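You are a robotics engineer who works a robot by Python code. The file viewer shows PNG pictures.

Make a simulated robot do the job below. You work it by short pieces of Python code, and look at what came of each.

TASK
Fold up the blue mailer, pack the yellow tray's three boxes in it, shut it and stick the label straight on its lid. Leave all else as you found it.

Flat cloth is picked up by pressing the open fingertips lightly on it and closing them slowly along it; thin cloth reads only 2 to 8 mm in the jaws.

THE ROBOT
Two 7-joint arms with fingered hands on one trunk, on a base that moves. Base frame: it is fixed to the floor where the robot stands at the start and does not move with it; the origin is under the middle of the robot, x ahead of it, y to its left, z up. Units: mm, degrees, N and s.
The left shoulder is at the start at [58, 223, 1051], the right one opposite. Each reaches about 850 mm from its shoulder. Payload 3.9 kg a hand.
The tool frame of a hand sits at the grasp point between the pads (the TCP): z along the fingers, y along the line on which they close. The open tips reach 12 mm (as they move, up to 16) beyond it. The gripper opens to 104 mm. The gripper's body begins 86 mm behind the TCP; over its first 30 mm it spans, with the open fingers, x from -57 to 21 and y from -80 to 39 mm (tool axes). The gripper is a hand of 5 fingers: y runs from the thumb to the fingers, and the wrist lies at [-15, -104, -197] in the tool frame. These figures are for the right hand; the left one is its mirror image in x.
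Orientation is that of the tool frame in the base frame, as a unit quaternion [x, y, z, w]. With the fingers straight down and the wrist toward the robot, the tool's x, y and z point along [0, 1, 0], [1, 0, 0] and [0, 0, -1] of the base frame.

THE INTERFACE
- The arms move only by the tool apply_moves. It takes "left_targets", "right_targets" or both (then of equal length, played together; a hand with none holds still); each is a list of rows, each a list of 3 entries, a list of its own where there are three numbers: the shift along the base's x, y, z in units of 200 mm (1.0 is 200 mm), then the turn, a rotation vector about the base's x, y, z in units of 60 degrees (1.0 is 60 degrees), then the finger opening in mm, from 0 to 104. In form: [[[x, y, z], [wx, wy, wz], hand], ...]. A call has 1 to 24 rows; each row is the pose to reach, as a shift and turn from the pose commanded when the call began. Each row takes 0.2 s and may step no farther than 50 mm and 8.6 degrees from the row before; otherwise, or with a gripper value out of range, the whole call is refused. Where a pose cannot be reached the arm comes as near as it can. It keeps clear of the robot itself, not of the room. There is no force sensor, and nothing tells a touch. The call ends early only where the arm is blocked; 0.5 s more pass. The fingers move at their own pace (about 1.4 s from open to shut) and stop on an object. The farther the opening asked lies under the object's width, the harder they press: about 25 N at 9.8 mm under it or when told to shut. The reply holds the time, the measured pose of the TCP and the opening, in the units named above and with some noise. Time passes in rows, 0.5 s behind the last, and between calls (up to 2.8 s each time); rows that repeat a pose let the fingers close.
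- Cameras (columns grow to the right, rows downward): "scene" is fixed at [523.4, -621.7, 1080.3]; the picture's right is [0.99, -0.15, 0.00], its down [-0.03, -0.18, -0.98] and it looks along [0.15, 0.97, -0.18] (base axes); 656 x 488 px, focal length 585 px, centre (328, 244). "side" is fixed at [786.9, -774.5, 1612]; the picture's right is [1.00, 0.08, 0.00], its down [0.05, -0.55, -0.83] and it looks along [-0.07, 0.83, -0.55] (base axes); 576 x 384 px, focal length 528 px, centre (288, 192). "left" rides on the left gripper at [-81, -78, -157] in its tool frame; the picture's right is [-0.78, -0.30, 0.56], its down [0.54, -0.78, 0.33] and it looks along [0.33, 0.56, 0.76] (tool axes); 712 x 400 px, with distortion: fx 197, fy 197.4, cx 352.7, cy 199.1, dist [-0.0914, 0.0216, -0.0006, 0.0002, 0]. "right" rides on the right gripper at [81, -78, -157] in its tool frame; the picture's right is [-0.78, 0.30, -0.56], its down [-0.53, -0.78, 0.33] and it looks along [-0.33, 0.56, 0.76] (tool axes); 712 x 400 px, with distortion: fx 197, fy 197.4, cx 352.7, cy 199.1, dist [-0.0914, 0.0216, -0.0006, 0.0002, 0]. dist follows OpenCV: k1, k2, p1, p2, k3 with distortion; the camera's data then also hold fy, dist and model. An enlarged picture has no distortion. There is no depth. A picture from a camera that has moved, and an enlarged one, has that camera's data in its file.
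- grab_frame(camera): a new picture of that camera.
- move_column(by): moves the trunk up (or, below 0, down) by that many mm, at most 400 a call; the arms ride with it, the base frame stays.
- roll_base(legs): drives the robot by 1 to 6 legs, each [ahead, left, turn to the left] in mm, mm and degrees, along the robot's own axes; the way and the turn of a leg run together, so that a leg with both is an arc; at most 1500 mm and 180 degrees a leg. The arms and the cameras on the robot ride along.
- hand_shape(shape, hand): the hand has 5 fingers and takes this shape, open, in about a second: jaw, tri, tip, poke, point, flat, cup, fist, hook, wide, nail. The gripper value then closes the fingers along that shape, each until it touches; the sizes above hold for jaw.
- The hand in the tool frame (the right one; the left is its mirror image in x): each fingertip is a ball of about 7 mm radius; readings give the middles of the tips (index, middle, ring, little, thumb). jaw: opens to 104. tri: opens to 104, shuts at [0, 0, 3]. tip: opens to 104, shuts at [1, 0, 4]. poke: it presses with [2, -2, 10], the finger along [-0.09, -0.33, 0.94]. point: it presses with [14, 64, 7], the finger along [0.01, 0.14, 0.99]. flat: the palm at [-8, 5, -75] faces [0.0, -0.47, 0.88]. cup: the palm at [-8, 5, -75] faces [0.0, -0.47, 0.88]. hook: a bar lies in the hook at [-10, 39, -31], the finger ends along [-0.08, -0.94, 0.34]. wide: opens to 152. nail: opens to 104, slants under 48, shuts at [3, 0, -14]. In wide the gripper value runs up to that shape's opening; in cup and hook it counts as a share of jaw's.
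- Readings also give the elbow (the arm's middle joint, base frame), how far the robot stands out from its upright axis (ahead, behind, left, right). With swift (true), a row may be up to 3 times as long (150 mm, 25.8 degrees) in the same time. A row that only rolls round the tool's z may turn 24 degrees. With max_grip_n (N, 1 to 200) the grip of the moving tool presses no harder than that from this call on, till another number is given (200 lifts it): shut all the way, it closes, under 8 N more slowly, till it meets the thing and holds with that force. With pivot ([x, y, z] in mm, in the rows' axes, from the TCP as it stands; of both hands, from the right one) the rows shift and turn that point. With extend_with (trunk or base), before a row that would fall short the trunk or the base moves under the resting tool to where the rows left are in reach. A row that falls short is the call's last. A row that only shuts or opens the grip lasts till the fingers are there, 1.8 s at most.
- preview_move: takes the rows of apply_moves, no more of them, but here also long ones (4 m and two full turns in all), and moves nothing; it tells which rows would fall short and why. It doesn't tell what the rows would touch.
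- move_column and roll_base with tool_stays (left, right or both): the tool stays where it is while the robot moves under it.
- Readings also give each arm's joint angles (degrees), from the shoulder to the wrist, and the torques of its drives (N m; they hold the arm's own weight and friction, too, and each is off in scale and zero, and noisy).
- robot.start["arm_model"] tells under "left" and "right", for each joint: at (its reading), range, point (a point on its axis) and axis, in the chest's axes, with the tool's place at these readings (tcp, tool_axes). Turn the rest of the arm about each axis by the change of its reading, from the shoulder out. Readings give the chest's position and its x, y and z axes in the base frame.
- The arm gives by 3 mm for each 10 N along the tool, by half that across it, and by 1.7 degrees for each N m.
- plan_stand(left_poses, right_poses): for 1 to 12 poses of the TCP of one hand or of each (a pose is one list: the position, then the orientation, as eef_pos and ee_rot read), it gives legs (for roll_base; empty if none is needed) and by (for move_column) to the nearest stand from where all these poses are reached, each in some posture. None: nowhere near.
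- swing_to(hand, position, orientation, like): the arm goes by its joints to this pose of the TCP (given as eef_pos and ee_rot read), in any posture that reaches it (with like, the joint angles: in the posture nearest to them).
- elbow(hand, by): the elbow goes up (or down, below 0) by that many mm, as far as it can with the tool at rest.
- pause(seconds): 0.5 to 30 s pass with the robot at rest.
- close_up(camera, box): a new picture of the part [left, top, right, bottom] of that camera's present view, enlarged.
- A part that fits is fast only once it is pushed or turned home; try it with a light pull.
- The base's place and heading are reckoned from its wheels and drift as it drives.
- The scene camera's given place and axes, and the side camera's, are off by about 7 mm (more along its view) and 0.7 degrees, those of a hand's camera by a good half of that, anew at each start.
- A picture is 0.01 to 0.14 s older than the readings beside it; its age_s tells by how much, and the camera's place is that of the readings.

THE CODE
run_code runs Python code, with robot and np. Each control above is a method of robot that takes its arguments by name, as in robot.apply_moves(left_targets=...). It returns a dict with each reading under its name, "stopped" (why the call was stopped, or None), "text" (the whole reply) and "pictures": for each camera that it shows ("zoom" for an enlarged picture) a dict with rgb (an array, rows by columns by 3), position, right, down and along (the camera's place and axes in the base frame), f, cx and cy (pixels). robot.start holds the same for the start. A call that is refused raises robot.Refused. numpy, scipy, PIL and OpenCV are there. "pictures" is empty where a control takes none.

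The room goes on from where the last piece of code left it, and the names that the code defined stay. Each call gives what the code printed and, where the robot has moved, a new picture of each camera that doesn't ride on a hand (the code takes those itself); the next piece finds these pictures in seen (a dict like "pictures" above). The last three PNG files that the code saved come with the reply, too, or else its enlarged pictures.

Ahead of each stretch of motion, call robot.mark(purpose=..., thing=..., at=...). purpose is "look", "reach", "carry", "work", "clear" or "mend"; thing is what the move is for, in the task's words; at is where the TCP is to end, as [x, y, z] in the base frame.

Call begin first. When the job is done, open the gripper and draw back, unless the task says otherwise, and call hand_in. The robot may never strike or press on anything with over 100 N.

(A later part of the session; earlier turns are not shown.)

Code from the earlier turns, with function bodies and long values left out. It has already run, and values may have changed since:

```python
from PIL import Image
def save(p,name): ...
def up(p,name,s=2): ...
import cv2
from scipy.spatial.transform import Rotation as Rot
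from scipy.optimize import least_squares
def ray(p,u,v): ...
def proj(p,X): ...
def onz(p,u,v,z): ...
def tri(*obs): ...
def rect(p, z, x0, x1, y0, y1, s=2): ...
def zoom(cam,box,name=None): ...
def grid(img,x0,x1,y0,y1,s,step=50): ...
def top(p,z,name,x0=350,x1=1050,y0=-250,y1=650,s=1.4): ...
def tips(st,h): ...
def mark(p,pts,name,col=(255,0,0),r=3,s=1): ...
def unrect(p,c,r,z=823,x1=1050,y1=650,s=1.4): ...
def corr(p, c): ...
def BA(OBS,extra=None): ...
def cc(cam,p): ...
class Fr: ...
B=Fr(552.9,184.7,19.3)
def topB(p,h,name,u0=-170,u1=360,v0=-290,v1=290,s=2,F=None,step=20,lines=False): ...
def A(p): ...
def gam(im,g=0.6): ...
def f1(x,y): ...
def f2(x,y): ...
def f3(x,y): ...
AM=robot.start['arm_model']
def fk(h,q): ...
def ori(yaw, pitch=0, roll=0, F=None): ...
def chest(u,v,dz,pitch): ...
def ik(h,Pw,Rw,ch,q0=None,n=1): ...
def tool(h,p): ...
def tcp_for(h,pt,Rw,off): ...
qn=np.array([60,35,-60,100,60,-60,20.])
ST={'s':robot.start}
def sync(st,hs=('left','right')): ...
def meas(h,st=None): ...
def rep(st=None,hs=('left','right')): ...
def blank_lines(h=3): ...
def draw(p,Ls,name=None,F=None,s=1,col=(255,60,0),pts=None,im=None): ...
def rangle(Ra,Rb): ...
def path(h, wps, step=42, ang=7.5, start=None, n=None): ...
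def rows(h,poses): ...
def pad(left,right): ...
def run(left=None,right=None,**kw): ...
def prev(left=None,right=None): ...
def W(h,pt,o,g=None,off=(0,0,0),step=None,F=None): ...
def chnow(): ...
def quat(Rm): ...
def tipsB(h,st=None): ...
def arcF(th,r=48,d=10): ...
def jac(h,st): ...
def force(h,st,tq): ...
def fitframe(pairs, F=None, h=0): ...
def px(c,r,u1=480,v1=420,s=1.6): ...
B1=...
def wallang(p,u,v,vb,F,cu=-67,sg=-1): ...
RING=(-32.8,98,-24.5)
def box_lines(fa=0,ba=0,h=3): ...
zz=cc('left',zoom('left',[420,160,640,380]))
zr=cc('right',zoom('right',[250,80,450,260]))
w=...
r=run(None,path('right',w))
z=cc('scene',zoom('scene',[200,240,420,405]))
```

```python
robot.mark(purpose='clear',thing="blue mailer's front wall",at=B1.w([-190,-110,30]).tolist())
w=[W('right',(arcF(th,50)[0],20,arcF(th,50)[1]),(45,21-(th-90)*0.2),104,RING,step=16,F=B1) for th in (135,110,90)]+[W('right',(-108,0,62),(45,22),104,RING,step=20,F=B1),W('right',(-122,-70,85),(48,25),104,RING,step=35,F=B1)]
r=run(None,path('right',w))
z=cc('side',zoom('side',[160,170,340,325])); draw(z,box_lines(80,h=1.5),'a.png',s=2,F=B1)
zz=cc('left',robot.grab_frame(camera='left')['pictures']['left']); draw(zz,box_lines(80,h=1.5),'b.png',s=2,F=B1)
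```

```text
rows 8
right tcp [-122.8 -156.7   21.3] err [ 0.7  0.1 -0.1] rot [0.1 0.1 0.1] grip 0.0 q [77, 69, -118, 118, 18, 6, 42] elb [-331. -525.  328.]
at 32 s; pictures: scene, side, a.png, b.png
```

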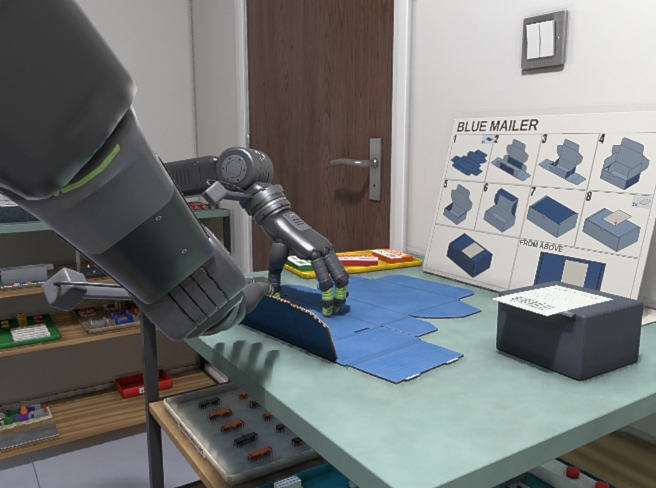

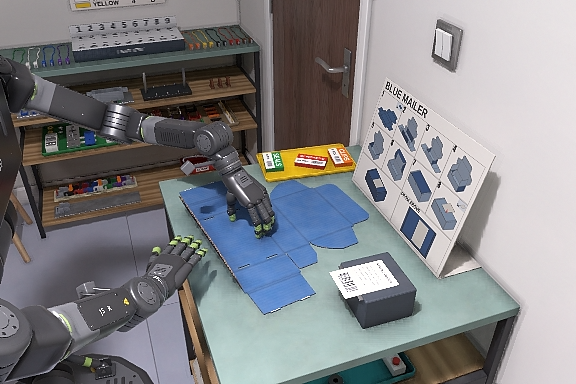

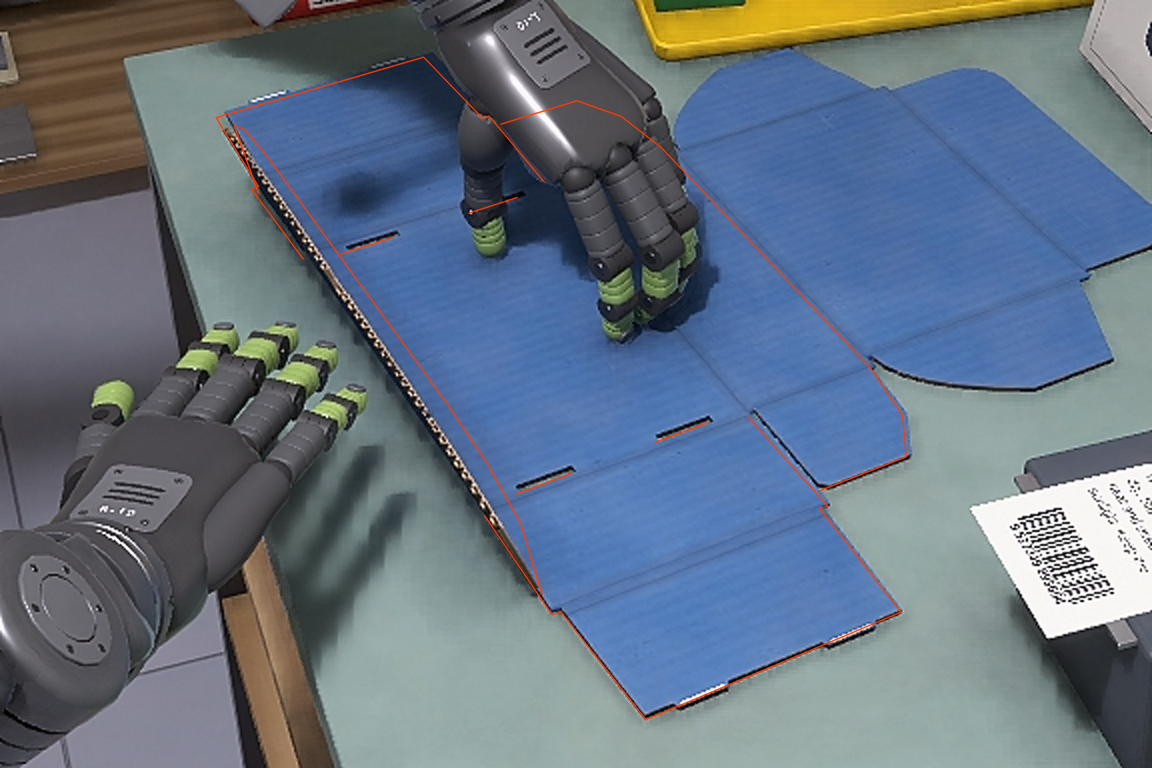

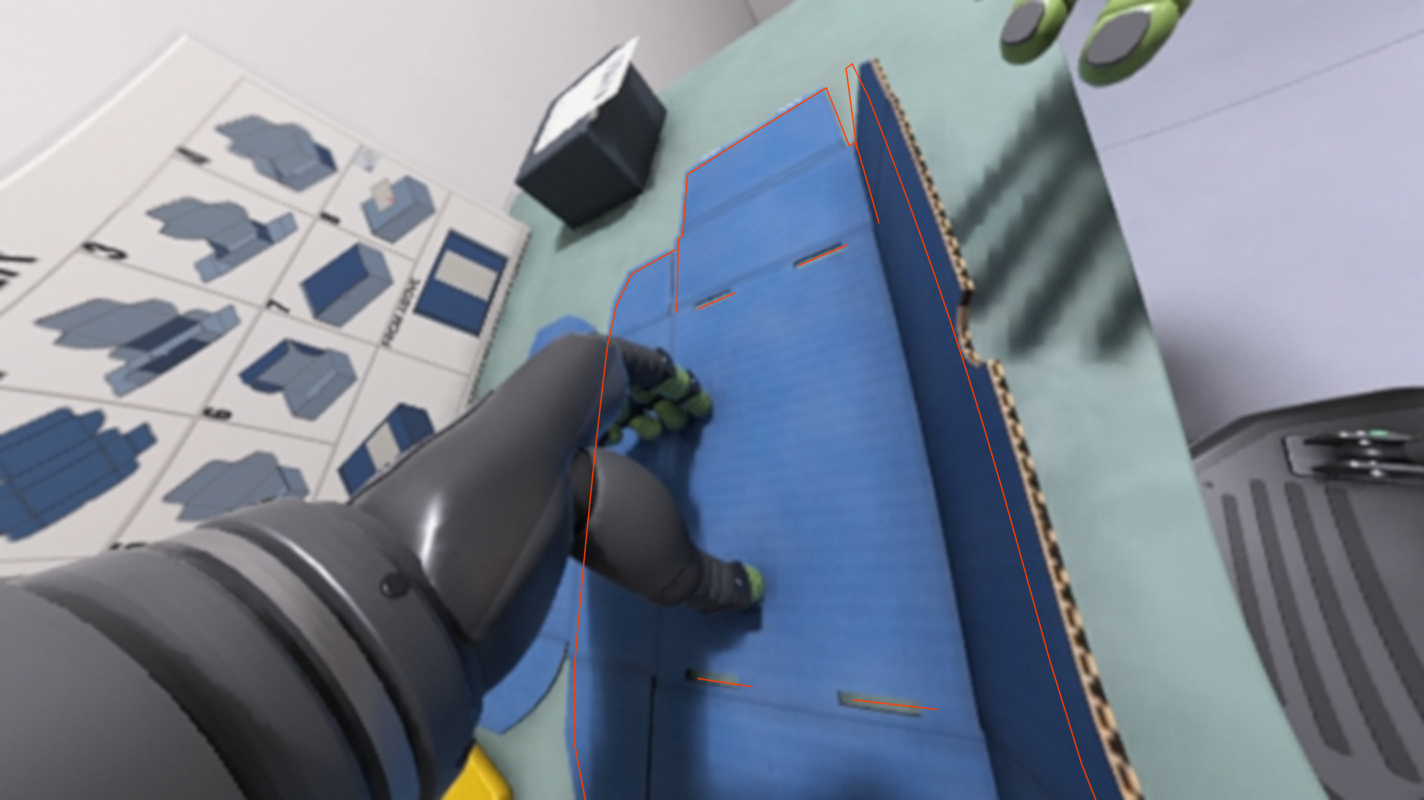

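```python
def chain(pts,rs,n=3):
    out=[]
    for i in range(len(pts)-1):
        for t in np.linspace(0,1,n,endpoint=False): out.append(list(np.array(pts[i])*(1-t)+np.array(pts[i+1])*t)+[rs[i]*(1-t)+rs[i+1]*t])
    out.append(list(pts[-1])+[rs[-1]]); return out
def handmodel(h,shape,g=104):
    S={}
    mcp=dict(index=(9,27,-83),middle=(-11,30,-88),ring=(-29,24,-84),little=(-45,13,-83))
    if shape=='flat':
        tp=dict(index=(12,96,-24),middle=(-11,105,-19),ring=(-33,98,-25),little=(-55,76,-37))
        for k in mcp: S[k]=chain([mcp[k],tp[k]],[11,7.5],10)
        S['thumb']=chain([(6,-32,-100),(22,8,-70),(36,36,-55),(42,55,-46)],[16,12,10,8],4)
    else:
        t=(g-18)/86.; lerp=lambda a,b: np.array(a)*(1-t)+np.array(b)*t
        for k,x,dz in(('index',6,0),('middle',-11,0),('ring',-28,-3)):
            S[k]=chain([mcp[k],lerp((x,39,-36+dz),(x,62,-42+dz)),lerp((x,29,-8+dz),(x,65,-14+dz)),lerp((x,17,4+dz),(x,59,3+dz))],[11,9.5,8.5,7.5],4)
        S['little']=chain([mcp['little'],lerp((-44,28,-48),(-44,38,-50)),lerp((-43,25,-27),(-43,48,-32)),lerp((-43,19,-12),(-43,57,-19))],[10,8.5,8,7],3)
        S['thumb']=chain([(4,-32,-100),lerp((1,-36,-50),(1,-43,-54)),lerp((0,-28,-18),(0,-54,-20)),lerp((0,-17,2),(0,-59,2))],[17,12,10,8],4)
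    S['palm']=[[x,y,z,r_] for x in(-38,-15,6) for y,z,r_ in((12,-92,14),(-8,-104,16),(-28,-115,19))]+[[-25,-46,-126,23],[-5,-46,-126,23]]
    S['wrist']=[[-15,-68,-149,35],[-15,-84,-170,36],[-15,-104,-197,50]]
    S['cam']=[[88,-88,-172,26],[60,-92,-180,14]]
    for k in S:
        S[k]=np.array(S[k],float)
        if h=='left': S[k][:,0]*=-1
    return S
def spheres(h,shape,pose):
    return {k:np.c_[pose[0]+v[:,:3]@pose[1].T,v[:,3]] for k,v in handmodel(h,shape,pose[2] if pose[2] is not None else 104).items()}
def hinge(p,ax,deg):
    Rm=Rot.from_rotvec(np.array(ax,float)*np.radians(deg)).as_matrix(); T_=np.eye(4); T_[:3,:3]=Rm; p=np.array(p,float); T_[:3,3]=p-Rm@p; return T_
def panels(fw=0,bw=0,lid=0,tuck=0,efr=0,efl=0,ebr=0,ebl=0,dr=0,dl=0,sr=0,sl=0,ir=0,il=0):
    H=1.5; out={}
    def add(n,T_,pts): out[n]=np.array([(T_@[u,v,H,1])[:3] for u,v in pts])
    I=np.eye(4); add('floor',I,[(-67,-107.5),(67,-107.5),(67,107.5),(-67,107.5)])
    Tf=hinge((-67,0,H),(0,1,0),fw); Tb=hinge((67,0,H),(0,-1,0),bw); Tl=Tb@hinge((134.5,0,H),(0,-1,0),lid); Tt=Tl@hinge((264.5,0,H),(0,-1,0),tuck)
    add('front',Tf,[(-67,-105.5),(-134.5,-105.5),(-134.5,105.5),(-67,105.5)]); add('back',Tb,[(67,-105.5),(134.5,-105.5),(134.5,105.5),(67,105.5)])
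    add('lid',Tl,[(134.5,-97.5),(264.5,-97.5),(264.5,97.5),(134.5,97.5)]); add('tuck',Tt,[(264.5,-93),(310,-93),(322,-87),(327,-75),(327,75),(322,87),(310,93),(264.5,93)])
    for s,n,ef,eb,d,so,si in((-1,'r',efr,ebr,dr,sr,ir),(1,'l',efl,ebl,dl,sl,il)):
        ear=[(70,105.5),(133,105.5),(130,142),(116,167.4),(75,167.4),(70,162)]
        add('ef'+n,Tf@hinge((0,105.5*s,H),(s,0,0),ef),[(-u,v*s) for u,v in ear]); add('eb'+n,Tb@hinge((0,105.5*s,H),(s,0,0),eb),[(u,v*s) for u,v in ear])
        add('dust'+n,Tl@hinge((0,97.5*s,H),(s,0,0),d),[(u,v*s) for u,v in[(137,97.5),(257,97.5),(237,156),(192,156),(167,140),(150,125),(140,110)]])
        To=hinge((0,107.5*s,H),(s,0,0),so); Ts=To@hinge((0,177.5*s,H),(s,0,0),si/2); Ti=Ts@hinge((0,183.5*s,H),(s,0,0),si/2)
        add('out'+n,To,[(-67.5,107.5*s),(67.5,107.5*s),(68,177.5*s),(-68,177.5*s)]); add('in'+n,Ti,[(-64,183.5*s),(64,183.5*s),(61,249.5*s),(-61,249.5*s)])
    return out
def pdist(poly,X):
    n=np.cross(poly[1]-poly[0],poly[2]-poly[0]); n/=np.linalg.norm(n); d=(X-poly[0])@n; Q=X-d[:,None]*n
    e=np.roll(poly,-1,0)-poly; sg=np.einsum('ijk,k->ij',np.cross(e[None],Q[:,None]-poly[None]),n); ins=(sg>=0).all(1)|(sg<=0).all(1)
    t=np.clip(np.einsum('ijk,jk->ij',X[:,None]-poly[None],e)/(e*e).sum(1),0,1); de=np.linalg.norm(X[:,None]-(poly[None]+t[...,None]*e[None]),axis=2).min(1)
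    return np.where(ins,np.abs(d),de)
PRN=Fr(*B.w([274,-281,0])[:2],B.deg+4.2)
def boxdist(F,lo,hi,X):
    Q=F.l(X); return np.linalg.norm(np.maximum(0,np.maximum(np.array(lo)-Q,Q-np.array(hi))),axis=1)
TBL=Fr(*B.w([-101,0,0])[:2],B.deg+5.4)
def clear(h,shape,pose,F,PN,lim=6,other=None):
    out=[]
    for k,Sx in spheres(h,shape,pose).items():
        X=F.l(Sx[:,:3])
        for n,poly in PN.items():
            d=(pdist(poly,X)-Sx[:,3]-1.5).min()
            if d<lim: out.append(f'{k}-{n}:{d:.0f}')
        for n,d in(('table',boxdist(TBL,(0,-360,-25),(600,300,0),Sx[:,:3])),('printer',boxdist(PRN,(-57,-60,0),(57,60,75),Sx[:,:3])),('label',boxdist(PRN,(-86,-38,73),(30,40,76),Sx[:,:3]))):
            d=(d-Sx[:,3]).min()
            if d<(lim if n=='table' else 25): out.append(f'{k}-{n}:{d:.0f}')
        if other is not None:
            for k2,S2 in other.items():
                d=(np.linalg.norm(Sx[:,None,:3]-S2[None,:,:3],axis=2)-Sx[:,None,3]-S2[None,:,3]).min()
                if d<20: out.append(f'{k}-other.{k2}:{d:.0f}')
    return out
def drawS(p,Ss,name,PN=None,F=None,s=2):
    im=draw(p,[np.vstack([v,v[:1]]) for v in PN.values()] if PN else [],None,F=F,s=s)
    for S in Ss:
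        for Sx in S.values():
            for x in Sx:
                q=(proj(p,x[:3])+0.5)*s-0.5; rr=x[3]*p['f']*s/((x[:3]-p['position'])@p['along'])
                if np.all(np.abs(q)<6000) and rr>0: cv2.circle(im,(int(q[0]),int(q[1])),int(rr),(255,0,255),1,cv2.LINE_AA)
    Image.fromarray(im).save(name)
Ss=[spheres('left','jaw',meas('left')+(80,)),spheres('right','flat',meas('right')+(104,))]
drawS(cc('side',zoom('side',[40,110,340,350])),Ss,'a.png',panels(fw=70),B1); drawS(cc('scene',zoom('scene',[20,120,420,400])),Ss,'b.png',panels(fw=70),B1)
```

```text
at 32 s; pictures: a.png, b.png
```

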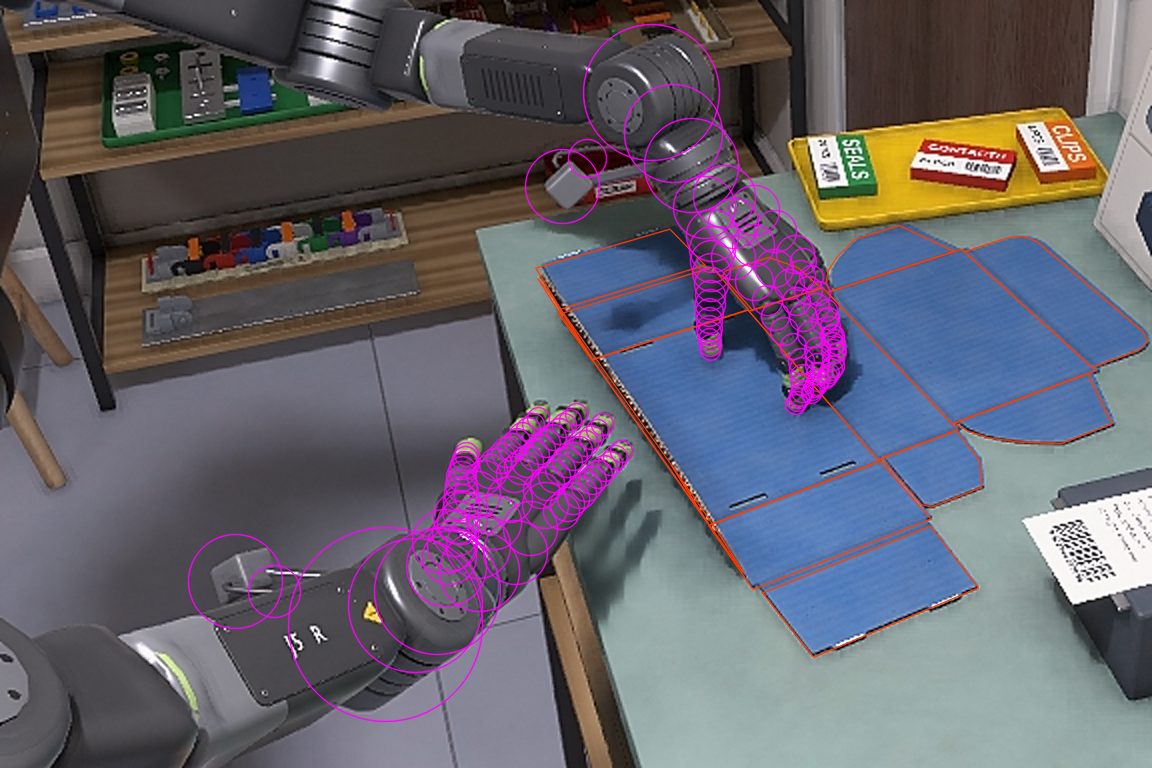

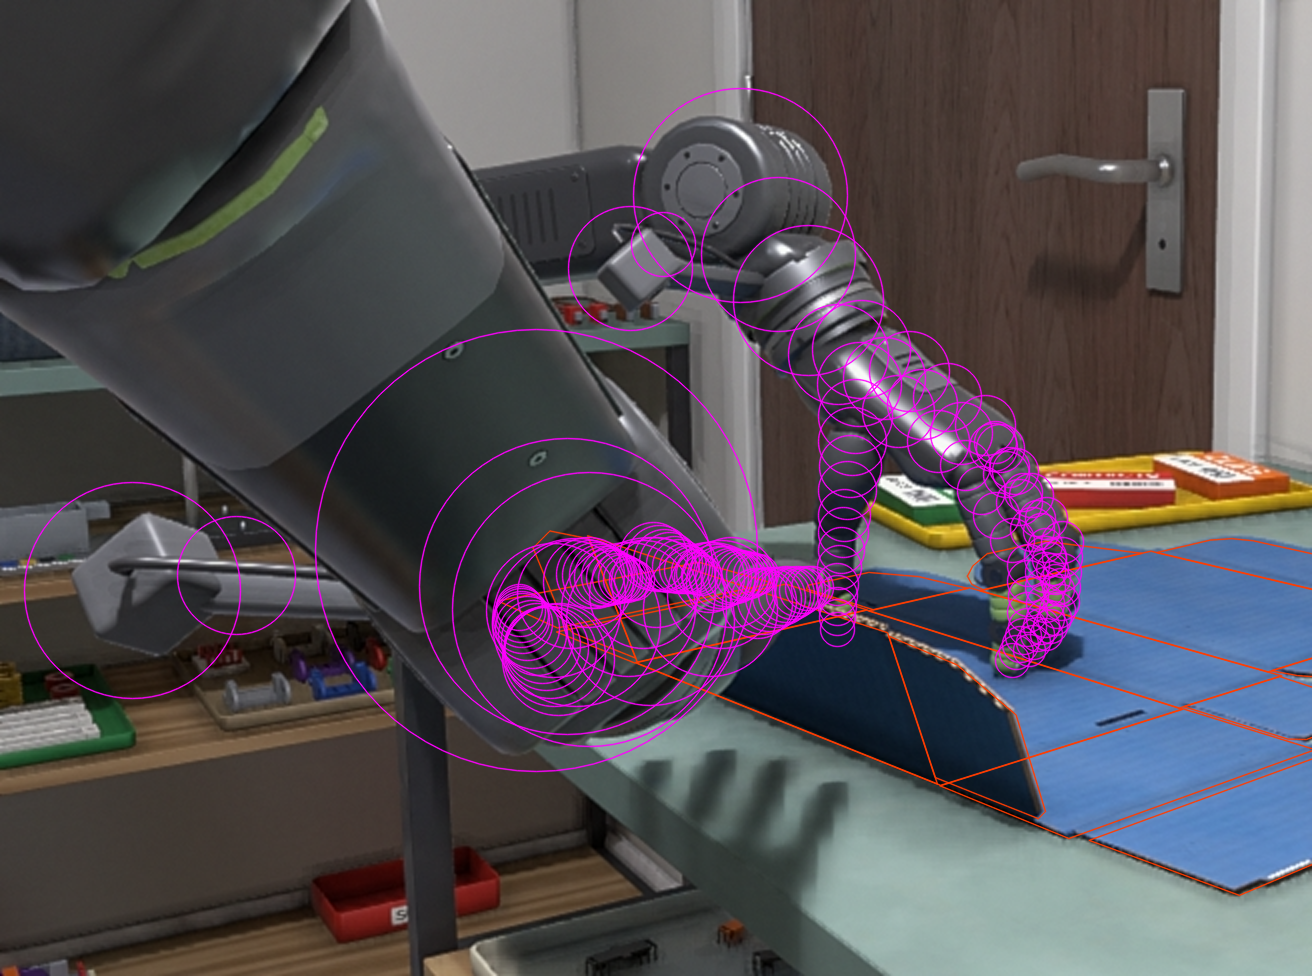

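```python
B2=Fr(*B.w([5,22,0])[:2],B.deg-13)
def tipsL(pose,h='left'):
    S=spheres(h,'jaw',pose); return {k:S[k][-1] for k in('index','middle','ring','thumb')}
def seat(h,F,uv,o,g):
    w=W(h,(uv[0],uv[1],14),o,g,F=F); tp=tipsL(w,h); hs={k:v[2]-820-v[3]-3 for k,v in tp.items()}
    m=min(hs.values()); return (w[0]-[0,0,m],w[1],g),{k:round(v-m,1) for k,v in hs.items()},{k:F.l(v[:3])[:2].round(0).tolist() for k,v in tp.items()}
def thmax(pose,F):
    X=np.vstack(list(spheres('left','jaw',pose).values())); Q=F.l(X[:,:3])
    for th in range(95,160,2):
        PN=panels(bw=th)
        for n in('back','lid','tuck','dustl','dustr','ebl'):
            if (pdist(PN[n],Q)-X[:,3]-1.5).min()<2: return th,n
    return 160,''
for yaw,pitch,roll,u in [(-90,0,0,-42),(-90,0,-20,-42),(-90,0,-30,-35),(-70,0,0,-35),(-70,0,-15,-32),(-70,0,-25,-28),(-50,0,0,-20),(-50,0,-20,-15),(-90,0,20,-42)]:
    ps,hs,uv=seat('left',B2,(u,0),(yaw,pitch,roll),80)
    print(yaw,roll,u,hs,uv,thmax(ps,B2),clear('left','jaw',ps,B2,{'front':panels(fw=70)['front']}), B2.l(ps[0]+ps[1]@[15,-104,-197]))
```

```text
-90 0 -42 {'index': np.float64(0.0), 'middle': np.float64(0.0), 'ring': np.float64(3.0), 'thumb': np.float64(0.8)} {'index': [-48.0, -47.0], 'middle': [-31.0, -47.0], 'ring': [-14.0, -47.0], 'thumb': [-42.0, 47.0]} (101, 'tuck') ['index-table:3', 'middle-table:3', 'thumb-table:4'] [-27.  104.  210.8]
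-90 -20 -42 {'index': np.float64(8.8), 'middle': np.float64(3.0), 'ring': np.float64(0.0), 'thumb': np.float64(7.5)} {'index': [-49.0, -47.0], 'middle': [-33.0, -47.0], 'ring': [-16.0, -47.0], 'thumb': [-43.0, 47.0]} (95, 'lid') ['middle-table:6', 'ring-table:3'] [ 39.5 104.  200.3]
-90 -30 -35 {'index': np.float64(14.4), 'middle': np.float64(5.9), 'ring': np.float64(0.0), 'thumb': np.float64(12.0)} {'index': [-42.0, -47.0], 'middle': [-27.0, -47.0], 'ring': [-11.0, -47.0], 'thumb': [-36.0, 47.0]} (95, 'lid') ['ring-table:3'] [ 76.5 104.  187.8]
-70 0 -35 {'index': np.float64(0.0), 'middle': np.float64(0.0), 'ring': np.float64(3.0), 'thumb': np.float64(0.8)} {'index': [-24.0, -46.0], 'middle': [-8.0, -41.0], 'ring': [7.0, -35.0], 'thumb': [-51.0, 44.0]} (109, 'tuck') ['index-table:3', 'middle-table:3', 'thumb-table:4'] [-56.5 102.9 210.8]
-70 -15 -32 {'index': np.float64(5.9), 'middle': np.float64(1.5), 'ring': np.float64(0.0), 'thumb': np.float64(5.1)} {'index': [-22.0, -47.0], 'middle': [-7.0, -41.0], 'ring': [10.0, -35.0], 'thumb': [-49.0, 44.0]} (99, 'lid') ['middle-table:5', 'ring-table:3'] [ -6.  120.1 204.4]
-70 -25 -28 {'index': np.float64(11.7), 'middle': np.float64(4.5), 'ring': np.float64(0.0), 'thumb': np.float64(9.8)} {'index': [-18.0, -47.0], 'middle': [-4.0, -41.0], 'ring': [12.0, -36.0], 'thumb': [-45.0, 44.0]} (95, 'lid') ['ring-table:3'] [ 27.4 130.9 194.8]
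-50 0 -20 {'index': np.float64(0.0), 'middle': np.float64(0.0), 'ring': np.float64(3.0), 'thumb': np.float64(0.8)} {'index': [6.0, -40.0], 'middle': [19.0, -29.0], 'ring': [32.0, -18.0], 'thumb': [-50.0, 36.0]} (107, 'back') ['index-table:3', 'middle-table:3', 'thumb-table:4'] [-75.4  89.3 210.8]
-50 -20 -15 {'index': np.float64(8.8), 'middle': np.float64(3.0), 'ring': np.float64(0.0), 'thumb': np.float64(7.5)} {'index': [10.0, -41.0], 'middle': [22.0, -30.0], 'ring': [35.0, -19.0], 'thumb': [-46.0, 36.0]} (95, 'back') ['middle-table:6', 'ring-table:3'] [-19.4 132.  200.3]
-90 20 -42 {'index': np.float64(0.0), 'middle': np.float64(5.8), 'ring': np.float64(14.4), 'thumb': np.float64(2.8)} {'index': [-47.0, -47.0], 'middle': [-31.0, -47.0], 'ring': [-16.0, -47.0], 'thumb': [-41.0, 47.0]} (119, 'tuck') ['index-table:3', 'thumb-table:6'] [-95.3 104.  205.9]
at 32 s; pictures: none, as the robot has not moved
```

```python
for yaw,pitch,roll,u in [(-90,0,35,-35),(-70,0,20,-33),(-70,0,30,-28),(-70,0,40,-22),(-60,0,30,-22),(-60,0,40,-16),(-80,0,40,-25)]:
    ps,hs,uv=seat('left',B2,(u,0),(yaw,pitch,roll),80)
    q,e,el=ik('left',ps[0],ps[1],chnow(),qn)
    print(yaw,roll,u,{k:float(v) for k,v in hs.items()},uv,thmax(ps,B2),clear('left','jaw',ps,B2,{'front':panels(fw=70)['front']}), B2.l(ps[0]+ps[1]@[15,-104,-197]),q.round(0),round(e,1))
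for yaw,pitch,roll,u,g in [(0,0,0,-67,104),(0,0,0,-55,50),(0,15,0,-55,50),(0,20,0,-80,3)]:
    ps=W('left',(u,-50,14 if g>3 else 38),(yaw,pitch,roll),g,F=B2); q,e,el=ik('left',ps[0],ps[1],chnow(),qn); print(u,g,thmax(ps,B2),q.round(0),round(e,1),el)
```

```text
-90 35 -35 {'index': 0.0, 'middle': 9.8, 'ring': 22.0, 'thumb': 4.0} {'index': [-38.0, -47.0], 'middle': [-24.0, -47.0], 'ring': [-12.0, -47.0], 'thumb': [-34.0, 47.0]} (129, 'tuck') ['index-front:-3', 'index-table:3', 'thumb-front:-0'] [-135.7  104.   186.6] [ 41.  37. -61. 108.  60. -47. -59.] 0.0
-70 20 -33 {'index': 0.0, 'middle': 5.8, 'ring': 14.4, 'thumb': 2.8} {'index': [-21.0, -46.0], 'middle': [-6.0, -41.0], 'ring': [8.0, -35.0], 'thumb': [-49.0, 45.0]} (123, 'lid') ['index-table:3', 'thumb-table:6'] [-118.6   79.5  205.9] [ 49.  34. -67. 106.  52. -54. -25.] 0.0
-70 30 -28 {'index': 0.0, 'middle': 8.5, 'ring': 19.6, 'thumb': 3.6} {'index': [-15.0, -46.0], 'middle': [-1.0, -41.0], 'ring': [11.0, -36.0], 'thumb': [-43.0, 45.0]} (125, 'lid') ['index-table:3', 'thumb-front:3'] [-143.9   68.5  194.4] [ 43.  34. -64. 111.  38. -53. -25.] 0.0
-70 40 -22 {'index': 0.0, 'middle': 10.9, 'ring': 24.2, 'thumb': 4.3} {'index': [-8.0, -45.0], 'middle': [4.0, -41.0], 'ring': [14.0, -37.0], 'thumb': [-37.0, 45.0]} (127, 'lid') ['index-table:3', 'thumb-front:-4'] [-165.8   58.3  177.4] [ 35.  32. -60. 113.  24. -52. -27.] 0.0
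-60 30 -22 {'index': 0.0, 'middle': 8.5, 'ring': 19.6, 'thumb': 3.6} {'index': [-1.0, -43.0], 'middle': [11.0, -35.0], 'ring': [23.0, -29.0], 'thumb': [-45.0, 41.0]} (121, 'back') ['index-table:3', 'thumb-front:6'] [-148.1   47.3  194.4] [ 44.  32. -66. 111.  27. -58. -10.] 0.0
-60 40 -16 {'index': 0.0, 'middle': 10.9, 'ring': 24.2, 'thumb': 4.3} {'index': [5.0, -42.0], 'middle': [17.0, -36.0], 'ring': [26.0, -30.0], 'thumb': [-39.0, 42.0]} (119, 'back') ['index-table:3', 'thumb-front:-1'] [-167.7   32.5  177.4] [ 36.  29. -63. 113.  13. -59. -13.] 0.0
-80 40 -25 {'index': 0.0, 'middle': 10.9, 'ring': 24.2, 'thumb': 4.3} {'index': [-19.0, -47.0], 'middle': [-6.0, -45.0], 'ring': [5.0, -43.0], 'thumb': [-32.0, 47.0]} (131, 'lid') ['index-front:2', 'index-table:3', 'thumb-front:-4', 'palm-front:4'] [-156.4   82.4  177.4] [ 38.  36. -62. 111.  38. -45. -41.] 0.0
-67 104 (131, 'lid') [ 61.  23. -89. 113.  24. -83.  79.] 0.0 [-188.3  328.9  216. ]
-55 50 (127, 'lid') [ 61.  22. -88. 111.  25. -82.  77.] 0.0 [-186.4  325.4  216.9]
-55 50 (133, 'lid') [ 25.  17. -59. 116. -10. -79.  52.] 0.0 [-318.1  299.4   84. ]
-80 3 (135, 'lid') [ 16.  16. -55. 124. -19. -78.  46.] 0.0 [-363.   292.4   64.7]
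at 32 s; pictures: none, as the robot has not moved
```

```python
FT=np.array([0,0.77,0.638]); FT/=np.linalg.norm(FT); NT=np.array([0,-FT[2],FT[1]])
def oriF(f,n,F):
    f=np.array(f,float); f/=np.linalg.norm(f); n=np.array(n,float); n=n-f*(n@f); n/=np.linalg.norm(n)
    return F.R@np.array([f,n,np.cross(f,n)]).T@np.array([FT,NT,np.cross(FT,NT)])
MID=(-11,105,-19)
def backpose(th,r_,d,i,tau,v,F):
    t,i,tau=np.radians([th,i,tau]); er=np.array([np.cos(t),0,np.sin(t)]); no=np.array([np.sin(t),0,-np.cos(t)])
    wdir=np.array([0,-1,0])*np.cos(i)*np.cos(tau)+er*np.sin(tau)*np.cos(i)+no*np.sin(i)
    return W('right',np.array([67,v,1.5])+er*r_+no*d,oriF(-wdir,-no,F),104,MID,F=F)
def iktrack(h,poses,q=None,show=4):
    q=np.array(ST['s'][h+'_joint angles']) if q is None else q
    for i,ps in enumerate(poses):
        q,e,el=ik(h,ps[0],ps[1],chnow(),q)
        if i%show==0 or i==len(poses)-1 or e>1: print('  ',i,q.round(0),round(e,1),el.round(0))
    return q
sync(ST['s'],['right'])
Lhold=seat('left',B2,(-64,-55),(0,12,0),90); print(Lhold[1:],B2.l(Lhold[0][0]))
Lh=W('left',(-64,-55,5),(0,12,0),90,F=B2); print(tipsL(Lh),thmax(Lh,B2),clear('left','jaw',Lh,B2,panels(fw=70)))
wait=W('right',(120,-235,95),oriF((0,0.96,-0.27),(0,0,1),B2),104,MID,F=B2)
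mid=W('right',(10,-200,115),oriF((0.25,0.93,-0.27),(-1,0.25,0),B2),104,MID,F=B2)
rp=path('right',[mid,wait]); print(len(rp)); qq=iktrack('right',rp)
for ps in rp[::3]: print(clear('right','flat',ps,B1,panels(fw=70),lim=15))
arc=[(0,63,-8,-16,0,-85),(30,60,9,-10,5,-85),(60,54,9,5,15,-85),(90,46,9,18,25,-85),(115,43,9,26,28,-85),(138,42,9,30,28,-85)]
for a in arc:
    ps=backpose(*a,B2); print(a[0],clear('right','flat',ps,B2,panels(fw=70,bw=a[0]),other=spheres('left','jaw',Lh))); qq=iktrack('right',[ps],qq)
```

```text
({'index': np.float64(21.1), 'middle': np.float64(21.1), 'ring': np.float64(24.0), 'thumb': np.float64(0.0)}, {'index': [-12.0, -61.0], 'middle': [-12.0, -44.0], 'ring': [-13.0, -27.0], 'thumb': [-115.0, -55.0]}) [-64.  -55.   23.8]
{'index': array([544.8, 145.1, 832.8,   7.5]), 'middle': array([542.9, 162. , 832.8,   7.5]), 'ring': array([540.4, 178.9, 835.7,   7.5]), 'thumb': array([442.5, 139.9, 812.2,   8. ])} (137, 'lid') ['index-floor:2', 'index-table:5', 'middle-floor:2', 'middle-table:5', 'ring-floor:5']
24
   0 [ 57.  72. -92. 118. -47.  12. 112.] 0.0 [-363. -532.  300.]
   4 [ 64.  75. -93. 115. -31.  25. 129.] 0.0 [-369. -538.  318.]
   8 [ 69.  77. -98. 110. -16.  35. 144.] 0.0 [-374. -541.  330.]
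   12 [  74.   78. -105.  107.   -4.   43.  162.] 0.0 [-379. -543.  337.]
   16 [ 105.   66. -147.   96.   22.   56.  172.] 0.1 [-317. -522.  387.]
   17 [ 101.   62. -147.   92.   29.   60.  172.] 19.7 [-297. -512.  381.]
   18 [  98.   59. -147.   89.   36.   63.  172.] 43.0 [-283. -503.  373.]
   19 [  96.   57. -147.   88.   43.   64.  172.] 68.9 [-274. -497.  366.]
   20 [  94.   56. -147.   89.   50.   63.  172.] 95.9 [-269. -494.  362.]
   21 [  94.   56. -147.   92.   57.   60.  172.] 123.1 [-266. -492.  362.]
   22 [  95.   55. -147.   96.   65.   56.  172.] 149.3 [-265. -491.  365.]
   23 [  98.   55. -147.  100.   74.   51.  172.] 174.0 [-266. -491.  373.]
[]
[]
[]
[]
[]
[]
[]
[]
0 ['index-lid:4', 'index-dustr:4', 'middle-back:-1', 'middle-lid:0', 'middle-ebr:3', 'middle-dustr:3', 'middle-table:2', 'ring-back:1', 'ring-ebr:4', 'ring-table:4', 'cam-label:13']
   0 [  90.   34. -147.   88.   85.   53.  172.] 131.7 [-183. -401.  345.]
30 ['index-lid:-4', 'index-dustr:-10', 'middle-back:-3', 'middle-lid:1', 'middle-ebr:-8', 'middle-dustr:2', 'ring-back:-4', 'ring-ebr:-10', 'little-ebr:-8', 'little-table:5', 'thumb-dustr:2']
   0 [  84.   31. -147.   66.   60.   72.  172.] 56.7 [-178. -386.  315.]
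60 ['index-back:5', 'index-lid:-1', 'index-dustr:-0', 'middle-back:-0', 'middle-lid:6', 'middle-ebr:2', 'ring-back:1', 'ring-ebr:1', 'little-ebr:-2', 'thumb-dustr:-11']
   0 [  76.   20. -147.   29.   43.   98.  172.] 2.9 [-164. -328.  269.]
90 ['index-back:2', 'index-lid:1', 'index-dustr:5', 'middle-back:-0', 'ring-back:3', 'ring-ebr:3', 'thumb-dustr:6']
   0 [  78.   29. -111.   43.  -10.   87.  165.] 0.0 [-175. -370.  291.]
115 ['index-back:3', 'index-lid:3', 'middle-back:0', 'ring-back:4', 'ring-ebr:4']
   0 [  86.   37. -114.   67.  -24.   67.  159.] 0.0 [-192. -413.  333.]
138 ['index-back:3', 'index-lid:3', 'middle-back:0', 'ring-back:5', 'ring-ebr:5']
   0 [  91.   45. -118.   88.  -40.   44.  158.] 0.0 [-215. -445.  356.]
at 32 s; pictures: none, as the robot has not moved
```

```python
def wristsol(h,Pw,Rw,ch,q3s=range(-140,100,20)):
    # for a set of upper-arm rolls: solve the other six joints, both wrist branches, without limits
    p,Rc=ch; Pc=Rc.T@(Pw-p); Rt=Rc.T@Rw; rg=np.array(AM[h]['range']); out=[]
    for q3 in q3s:
        def res(x):
            q=np.r_[x[:2],q3,x[2:]]; t,Rm,_=fk(h,q); return np.r_[t-Pc,Rot.from_matrix(Rm@Rt.T).as_rotvec()*300]
        best=None
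        for x0 in ([50,35,80,60,-60,0],[50,35,80,150,-60,60],[50,35,80,-60,-60,0]):
            s=least_squares(res,x0,method='lm')
            if s.cost<1 and 0<s.x[2]<150: best=s.x; break
        if best is None: continue
        q=np.r_[best[:2],q3,best[2:]]; w=lambda a:(a+180)%360-180
        q=w(q)
        if q[5]>0: q[4],q[5],q[6]=w(q[4]+180),-q[5],w(q[6]+180)
        out.append((q.round(0),B.l(p+Rc@fk(h,q)[2][3]).round(0)))
    return out
for a in [arc[0],arc[2],arc[3],arc[5]]:
    ps=backpose(*a,B2); print(a[0])
    for q,el in wristsol('right',ps[0],ps[1],chnow(),range(-130,60,30)): print('   ',q,el)
```

```text
0
    [  76.   29. -130.   46. -139.  -71.   46.] [-180. -373.  279.]
    [  66.   33. -100.   46. -167.  -66.   56.] [-205. -390.  242.]
    [ 55.  32. -70.  46. 165. -66.  67.] [-227. -386.  202.]
    [ 45.  26. -40.  46. 137. -71.  77.] [-243. -361.  163.]
    [ 40.  16. -10.  46. 107. -82.  84.] [-248. -316.  135.]
    [ 41.   4.  20.  46.  77. -94.  84.] [-237. -259.  131.]
    [  48.   -5.   50.   46.   47. -106.   78.] [-213. -213.  153.]
60
    [  72.   21. -130.   26. -152.  -98.   -4.] [-171. -333.  254.]
    [  66.   24. -100.   26. -179.  -96.    3.] [-184. -343.  235.]
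    [ 60.  23. -70.  26. 154. -97.   9.] [-195. -341.  213.]
    [  54.   20.  -40.   26.  127. -102.   14.] [-202. -327.  193.]
    [  51.   14.  -10.   26.   99. -108.   17.] [-203. -304.  180.]
    [  52.    8.   20.   26.   69. -115.   16.] [-197. -278.  178.]
    [  56.    2.   50.   26.   36. -121.   12.] [-186. -255.  190.]
90
    [  83.   26. -130.   43. -174.  -87.  -22.] [-163. -357.  314.]
    [  74.   30. -100.   43.  161.  -88.  -11.] [-181. -374.  276.]
    [ 63.  29. -70.  43. 136. -93.  -3.] [-197. -370.  235.]
    [  54.   23.  -40.   43.  111. -102.    3.] [-207. -346.  197.]
    [  50.   14.  -10.   43.   84. -113.    4.] [-209. -303.  172.]
    [  51.    3.   20.   43.   51. -124.   -1.] [-200. -251.  170.]
    [  57.   -6.   50.   43.   14. -131.  -13.] [-182. -208.  195.]
138
    [  98.   41. -130.   88.  153.  -40.  -31.] [-204. -432.  385.]
    [  79.   47. -100.   88.  125.  -51.  -14.] [-231. -455.  315.]
    [ 59.  46. -70.  88. 107. -64.  -6.] [-254. -451.  246.]
    [ 41.  37. -40.  88.  89. -81.  -3.] [-275. -413.  172.]
    [  31.   17.  -10.   88.   65. -105.   -9.] [-288. -318.  105.]
    [  33.   -9.   20.   88.   28. -126.  -30.] [-272. -180.  104.]
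    [-82. 139.  50.  88. 153. -40. -31.] [-204. -432.  385.]
at 32 s; pictures: none, as the robot has not moved
```

```python
B2=Fr(*B.w([-12,22,0])[:2],B.deg-13)
wait=W('right',(115,-245,100),oriF((0,0.96,-0.27),(0,0,1),B2),104,MID,F=B2)
for q,el in wristsol('right',wait[0],wait[1],chnow(),range(-70,0,15)): print('   ',q,el)
qw=wristsol('right',wait[0],wait[1],chnow(),[-35])[0][0]
q0=np.array(ST['s']['right_joint angles']); p,Rc=chnow()
for t in np.linspace(0,1,11):
    a,b,pts=fk('right',q0+(qw-q0)*t); ps=(p+Rc@a,Rc@b,104); print(B.l(p+Rc@(a+b@np.array(MID))),B.l(p+Rc@pts[5]),clear('right','flat',ps,B1,panels(fw=70),lim=20))
```

```text
[ 56.  59. -70.  64. 171. -74.  72.] [-306. -498.  266.]
    [ 48.  57. -55.  64. 162. -75.  78.] [-313. -492.  243.]
    [ 41.  53. -40.  64. 152. -77.  83.] [-317. -480.  218.]
    [ 35.  48. -25.  64. 140. -81.  89.] [-319. -463.  190.]
    [ 32.  40. -10.  64. 127. -87.  95.] [-315. -436.  163.]
[-73.9 -85.6  83.1] [-189.9 -324.1  155.7] []
[  10.8 -129.7   70.4] [-157.  -328.4  159.9] ['index-front:4', 'index-efr:5', 'middle-front:17', 'middle-efr:10', 'ring-efr:12', 'little-efr:18']
[  74.1 -181.6   55. ] [-125.9 -334.2  166.1] ['thumb-efr:16']
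[ 113.5 -232.1   35.5] [ -97.3 -342.4  173.6] []
[ 129.7 -272.1   12.8] [ -71.9 -353.6  181.2] ['middle-table:5', 'ring-table:-1', 'little-table:-1']
[ 127.3 -294.5   -8.7] [ -50.2 -368.6  188. ] ['index-table:5', 'middle-table:-8', 'ring-table:-8', 'little-table:-8']
[ 112.6 -297.   -22.5] [ -32.7 -387.6  192.7] ['index-table:-8', 'middle-table:-8', 'ring-table:-9', 'little-table:-9']
[  92.9 -282.6  -21.3] [ -20.1 -410.6  194.4] ['index-table:-8', 'middle-table:-8', 'ring-table:-9', 'little-table:-8']
[  74.2 -260.1    0.2] [ -12.9 -437.2  191.9] ['index-inr:15', 'index-table:9', 'middle-inr:-1', 'middle-table:-7', 'ring-inr:-2', 'ring-table:-8', 'little-table:4']
[  59.4 -241.7   43. ] [ -11.7 -466.7  184.4] []
[  47.8 -239.8  102.3] [ -17.  -498.1  171.4] []
at 32 s; pictures: none, as the robot has not moved
```

```python
mid=W('right',(10,-200,115),oriF((0.25,0.9,-0.4),(-1,0.25,0),B2),104,MID,F=B2)
rp=path('right',[mid,wait]); prev(None,rp)
for hh,inc in[(190,0.1),(230,0.0),(200,-0.1)]:
  w2=W('right',(100,-235,hh),oriF((0.1,0.96,-inc),(-0.6,0,1),B2),104,MID,F=B2)
  for q3 in(-55,):
    qw=wristsol('right',w2[0],w2[1],chnow(),[q3])[0][0]; print(hh,qw)
    for t in np.linspace(0,1,9):
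        a,b,pts=fk('right',q0+(qw-q0)*t); ps=(p+Rc@a,Rc@b,104); print('   ',B.l(ps[0]),B.l(p+Rc@(a+b@np.array(MID))),clear('right','flat',ps,B1,panels(fw=70),lim=20))
```

```text
rows 24 right hand would fall short: row 16, 17, 18, 19, 20, 21, 22, 23, 24 (row 16: joint 3, 7 at its end (1 is at the shoulder); short by 13.0 mm and 7.0 degrees; another posture of the arm reaches the last pose; with extend_with the robot looks for a place from which the rows are in reach)
right fingertips at the last pose, as now bent (base frame): [[699.0, -37.0, 922.0], [675.0, -29.0, 919.0], [654.0, -40.0, 923.0], [635.0, -66.0, 935.0], [732.0, -75.0, 945.0]]
190 [ 46.  67. -55.  81. 175. -69.  45.]
    [-123.2 -158.2   21.5] [-73.9 -85.6  83.1] []
    [ -73.6 -191.7   13.6] [   8.  -143.    63.3] ['index-front:-0', 'index-efr:-3', 'middle-efr:1', 'ring-efr:7', 'little-efr:13']
    [ -45.9 -222.7    6.2] [  55.6 -204.2   35.6] ['index-efr:17', 'thumb-efr:14']
    [ -36.2 -241.6    5.1] [  70.6 -251.4    7.1] ['index-inr:14', 'index-table:17', 'middle-inr:-3', 'middle-table:-0', 'ring-inr:10', 'ring-table:-6', 'little-table:-6']
    [ -36.1 -245.1   17.9] [  63.2 -272.8  -11.6] ['index-inr:-0', 'index-table:2', 'middle-inr:12', 'middle-table:-8', 'ring-table:-8', 'little-table:-8']
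    [ -36.7 -237.7   51.3] [  47.4 -267.3   -8.3] ['index-inr:4', 'index-table:7', 'middle-inr:4', 'middle-table:-8', 'ring-table:-8', 'little-table:-8']
    [ -32.3 -231.3  108.5] [  35.4 -245.8   26.6] ['middle-inr:17', 'middle-table:19', 'ring-table:10', 'little-table:13']
    [ -22.8 -240.9  186.5] [  33.2 -227.5   96. ] []
    [ -14.8 -279.3  275.4] [  37.6 -233.5  193.8] []
230 [  47.   68.  -55.   82. -179.  -70.   44.]
    [-123.2 -158.2   21.5] [-73.9 -85.6  83.1] []
    [ -46.7 -213.1   14.5] [ -21.3 -121.1   63.4] ['index-front:17', 'index-efr:20', 'middle-front:-8', 'middle-efr:-2', 'ring-front:9', 'ring-efr:7']
    [  34.2 -270.5   50.6] [  45.8 -167.2   76.8] ['index-efr:12', 'thumb-efr:17']
    [  94.9 -317.6  124.7] [ 104.3 -210.8  125.6] []
    [ 119.8 -344.   216.3] [ 135.4 -240.   194.9] []
    [ 107.3 -345.3  298.3] [ 133.5 -248.9  259.2] []
    [  69.1 -326.5  346.5] [ 106.6 -240.9  293.8] []
    [  22.7 -301.1  348.6] [  69.9 -229.6  284.1] []
    [ -17.7 -287.4  307.2] [  36.5 -234.2  231.4] []
200 [  42.   63.  -55.   76. -175.  -76.   37.]
    [-123.2 -158.2   21.5] [-73.9 -85.6  83.1] []
    [ -45.2 -215.5    7.4] [ -19.1 -122.8   54.8] ['index-front:18', 'middle-front:-6', 'middle-efr:-4', 'ring-front:7', 'ring-efr:0', 'little-efr:15']
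    [  37.1 -275.    37.7] [  50.9 -171.3   61.4] ['index-efr:5']
    [  99.3 -323.6  106.5] [ 112.4 -217.2  104.9] []
    [ 125.4 -351.   193. ] [ 146.4 -248.3  170.2] []
    [ 113.8 -353.1  270.1] [ 146.3 -258.2  232.2] []
    [  75.5 -334.7  314.2] [ 118.9 -249.4  265.7] []
    [  26.5 -308.6  313.3] [  77.7 -234.1  255.6] []
    [ -20.7 -292.1  269.6] [  34.4 -230.4  201.2] []
at 32 s; pictures: scene, side
```

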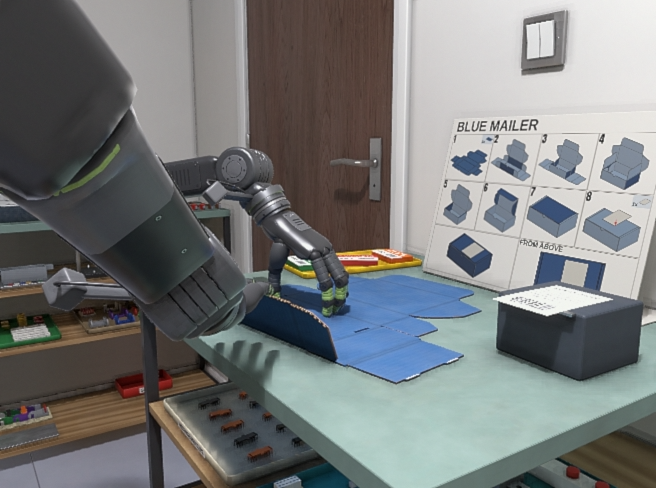

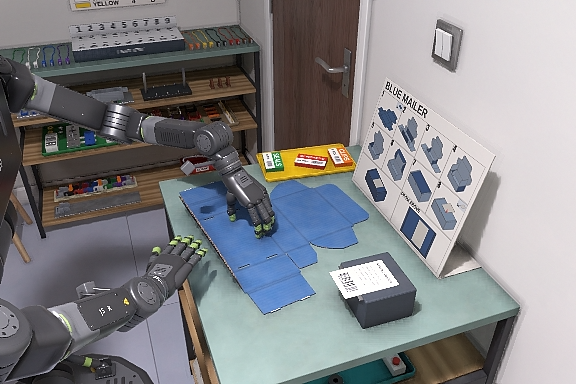

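```python
wait=W('right',(115,-245,100),oriF((0,0.96,-0.27),(0,0,1),B2),104,MID,F=B2)
m1=W('right',(-30,-130,110),oriF((0.1,0.8,-0.6),(-0.15,-0.6,-0.8),B2),104,MID,F=B2)
m2=W('right',(50,-200,105),oriF((0.0,0.88,-0.47),(-1,0,0),B2),104,MID,F=B2)
rp=path('right',[m1,m2,wait]); prev(None,rp)
for ps in rp[::3]: print(clear('right','flat',ps,B1,panels(fw=70),lim=15,other=spheres('left','jaw',meas('left')+(80,))),end=' ')
iktrack('right',rp)
```

```text
rows 27 right hand would fall short: row 17, 18, 19, 20, 21, 22, 23, 24 (row 17: joint 3, 7 at its end (1 is at the shoulder); short by 10.0 mm and 6.0 degrees; another posture of the arm reaches the last pose; with extend_with the robot looks for a place from which the rows are in reach)
right fingertips at the last pose, as now bent (base frame): [[699.0, -37.0, 922.0], [675.0, -29.0, 919.0], [654.0, -40.0, 923.0], [635.0, -66.0, 935.0], [732.0, -75.0, 945.0]]
[] [] [] [] [] [] [] [] []    0 [ 47.  72. -74. 121. -84.  24. 143.] 0.0 [-373. -533.  290.]
   4 [ 76.  70. -88. 117. -72.  48. 158.] 0.0 [-337. -529.  335.]
   8 [  89.   69. -104.  105.  -46.   52.  161.] 0.0 [-325. -525.  358.]
   12 [  93.   67. -114.   95.  -25.   57.  168.] 0.0 [-315. -521.  363.]
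   16 [ 103.   60. -138.   86.    2.   64.  172.] 0.0 [-288. -506.  390.]
   18 [ 102.   55. -147.   80.   18.   71.  172.] 17.1 [-264. -489.  390.]
   19 [  99.   54. -147.   77.   24.   74.  172.] 36.8 [-258. -486.  378.]
   20 [  96.   53. -147.   77.   29.   75.  172.] 58.1 [-256. -484.  368.]
   21 [  94.   54. -147.   78.   35.   74.  172.] 80.0 [-257. -485.  360.]
   22 [  93.   54. -147.   81.   41.   72.  172.] 101.7 [-260. -487.  356.]
   23 [  92.   55. -147.   85.   47.   68.  172.] 122.4 [-264. -489.  354.]
   24 [  93.   56. -147.   90.   54.   64.  172.] 141.3 [-268. -493.  356.]
   25 [  94.   57. -147.   96.   62.   58.  172.] 157.9 [-273. -497.  362.]
   26 [  97.   58. -147.  102.   71.   52.  172.] 171.9 [-280. -501.  370.]
at 32 s; pictures: scene, side
```

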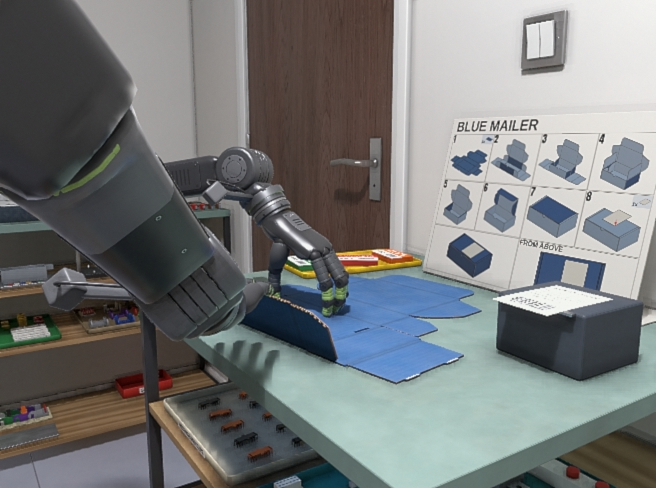

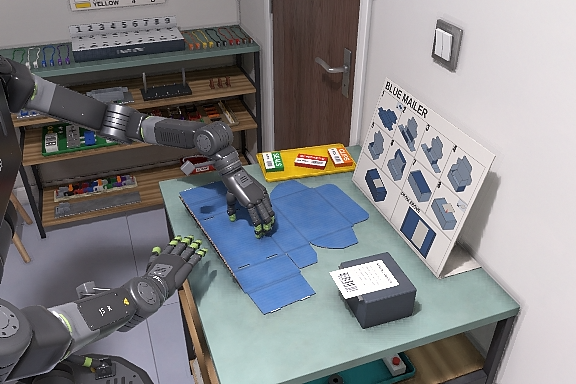

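```python
m0=W('right',(-100,-110,90),oriF((0.35,0.55,-0.76),(-0.4,-0.65,-0.64),B2),104,MID,F=B2)
m1=W('right',(-10,-150,100),oriF((0.1,0.72,-0.68),(-0.6,-0.45,-0.6),B2),104,MID,F=B2)
m2=W('right',(60,-200,102),oriF((0.0,0.86,-0.5),(-1,0.15,0.2),B2),104,MID,F=B2)
print(B2.l(meas('right')[0]+meas('right')[1]@MID), B2.R.T@meas('right')[1]@FT*10)
rp=path('right',[m0,m1,m2,wait]); prev(None,rp)
for ps in rp[::3]: print(clear('right','flat',ps,B1,panels(fw=70),lim=15,other=spheres('left','jaw',meas('left')+(80,))),end=' ')
iktrack('right',rp)
```

```text
[ -36.2 -117.1   82.9] [ 2.3  9.4 -2.5]
rows 28 right hand would fall short: row 3, 4, 5 (row 3: joint 4 at its end (1 is at the shoulder); short by 8.0 mm and 2.0 degrees; another posture of the arm reaches the last pose; with extend_with the robot looks for a place from which the rows are in reach)
right fingertips at the last pose, as now bent (base frame): [[699.0, -37.0, 922.0], [675.0, -29.0, 919.0], [654.0, -40.0, 923.0], [635.0, -66.0, 935.0], [732.0, -75.0, 945.0]]
[] [] [] [] [] [] [] [] [] []    0 [ 23.  70. -55. 131.  63. -25.  -9.] 0.0 [-404. -530.  257.]
   2 [ 40.  68. -67. 144.  44. -50.  25.] 5.0 [-369. -524.  265.]
   3 [ 51.  63. -72. 144.  49. -62.  31.] 16.7 [-331. -510.  266.]
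   4 [ 60.  57. -77. 144.  53. -73.  39.] 16.4 [-292. -491.  271.]
   8 [ 51.  66. -57. 116.  99. -64.   4.] 0.0 [-340. -519.  280.]
   12 [ 43.  61. -44. 101. 113. -74.  13.] 0.0 [-335. -505.  249.]
   16 [ 33.  55. -29.  92. 120. -80.  32.] 0.0 [-343. -488.  210.]
   20 [ 30.  48. -21.  80. 124. -87.  52.] 0.0 [-336. -466.  182.]
   24 [ 30.  42. -12.  70. 125. -90.  76.] 0.0 [-324. -442.  162.]
   27 [ 32.  38.  -6.  64. 123. -89.  96.] 0.0 [-312. -427.  156.]
at 32 s; pictures: scene, side
```

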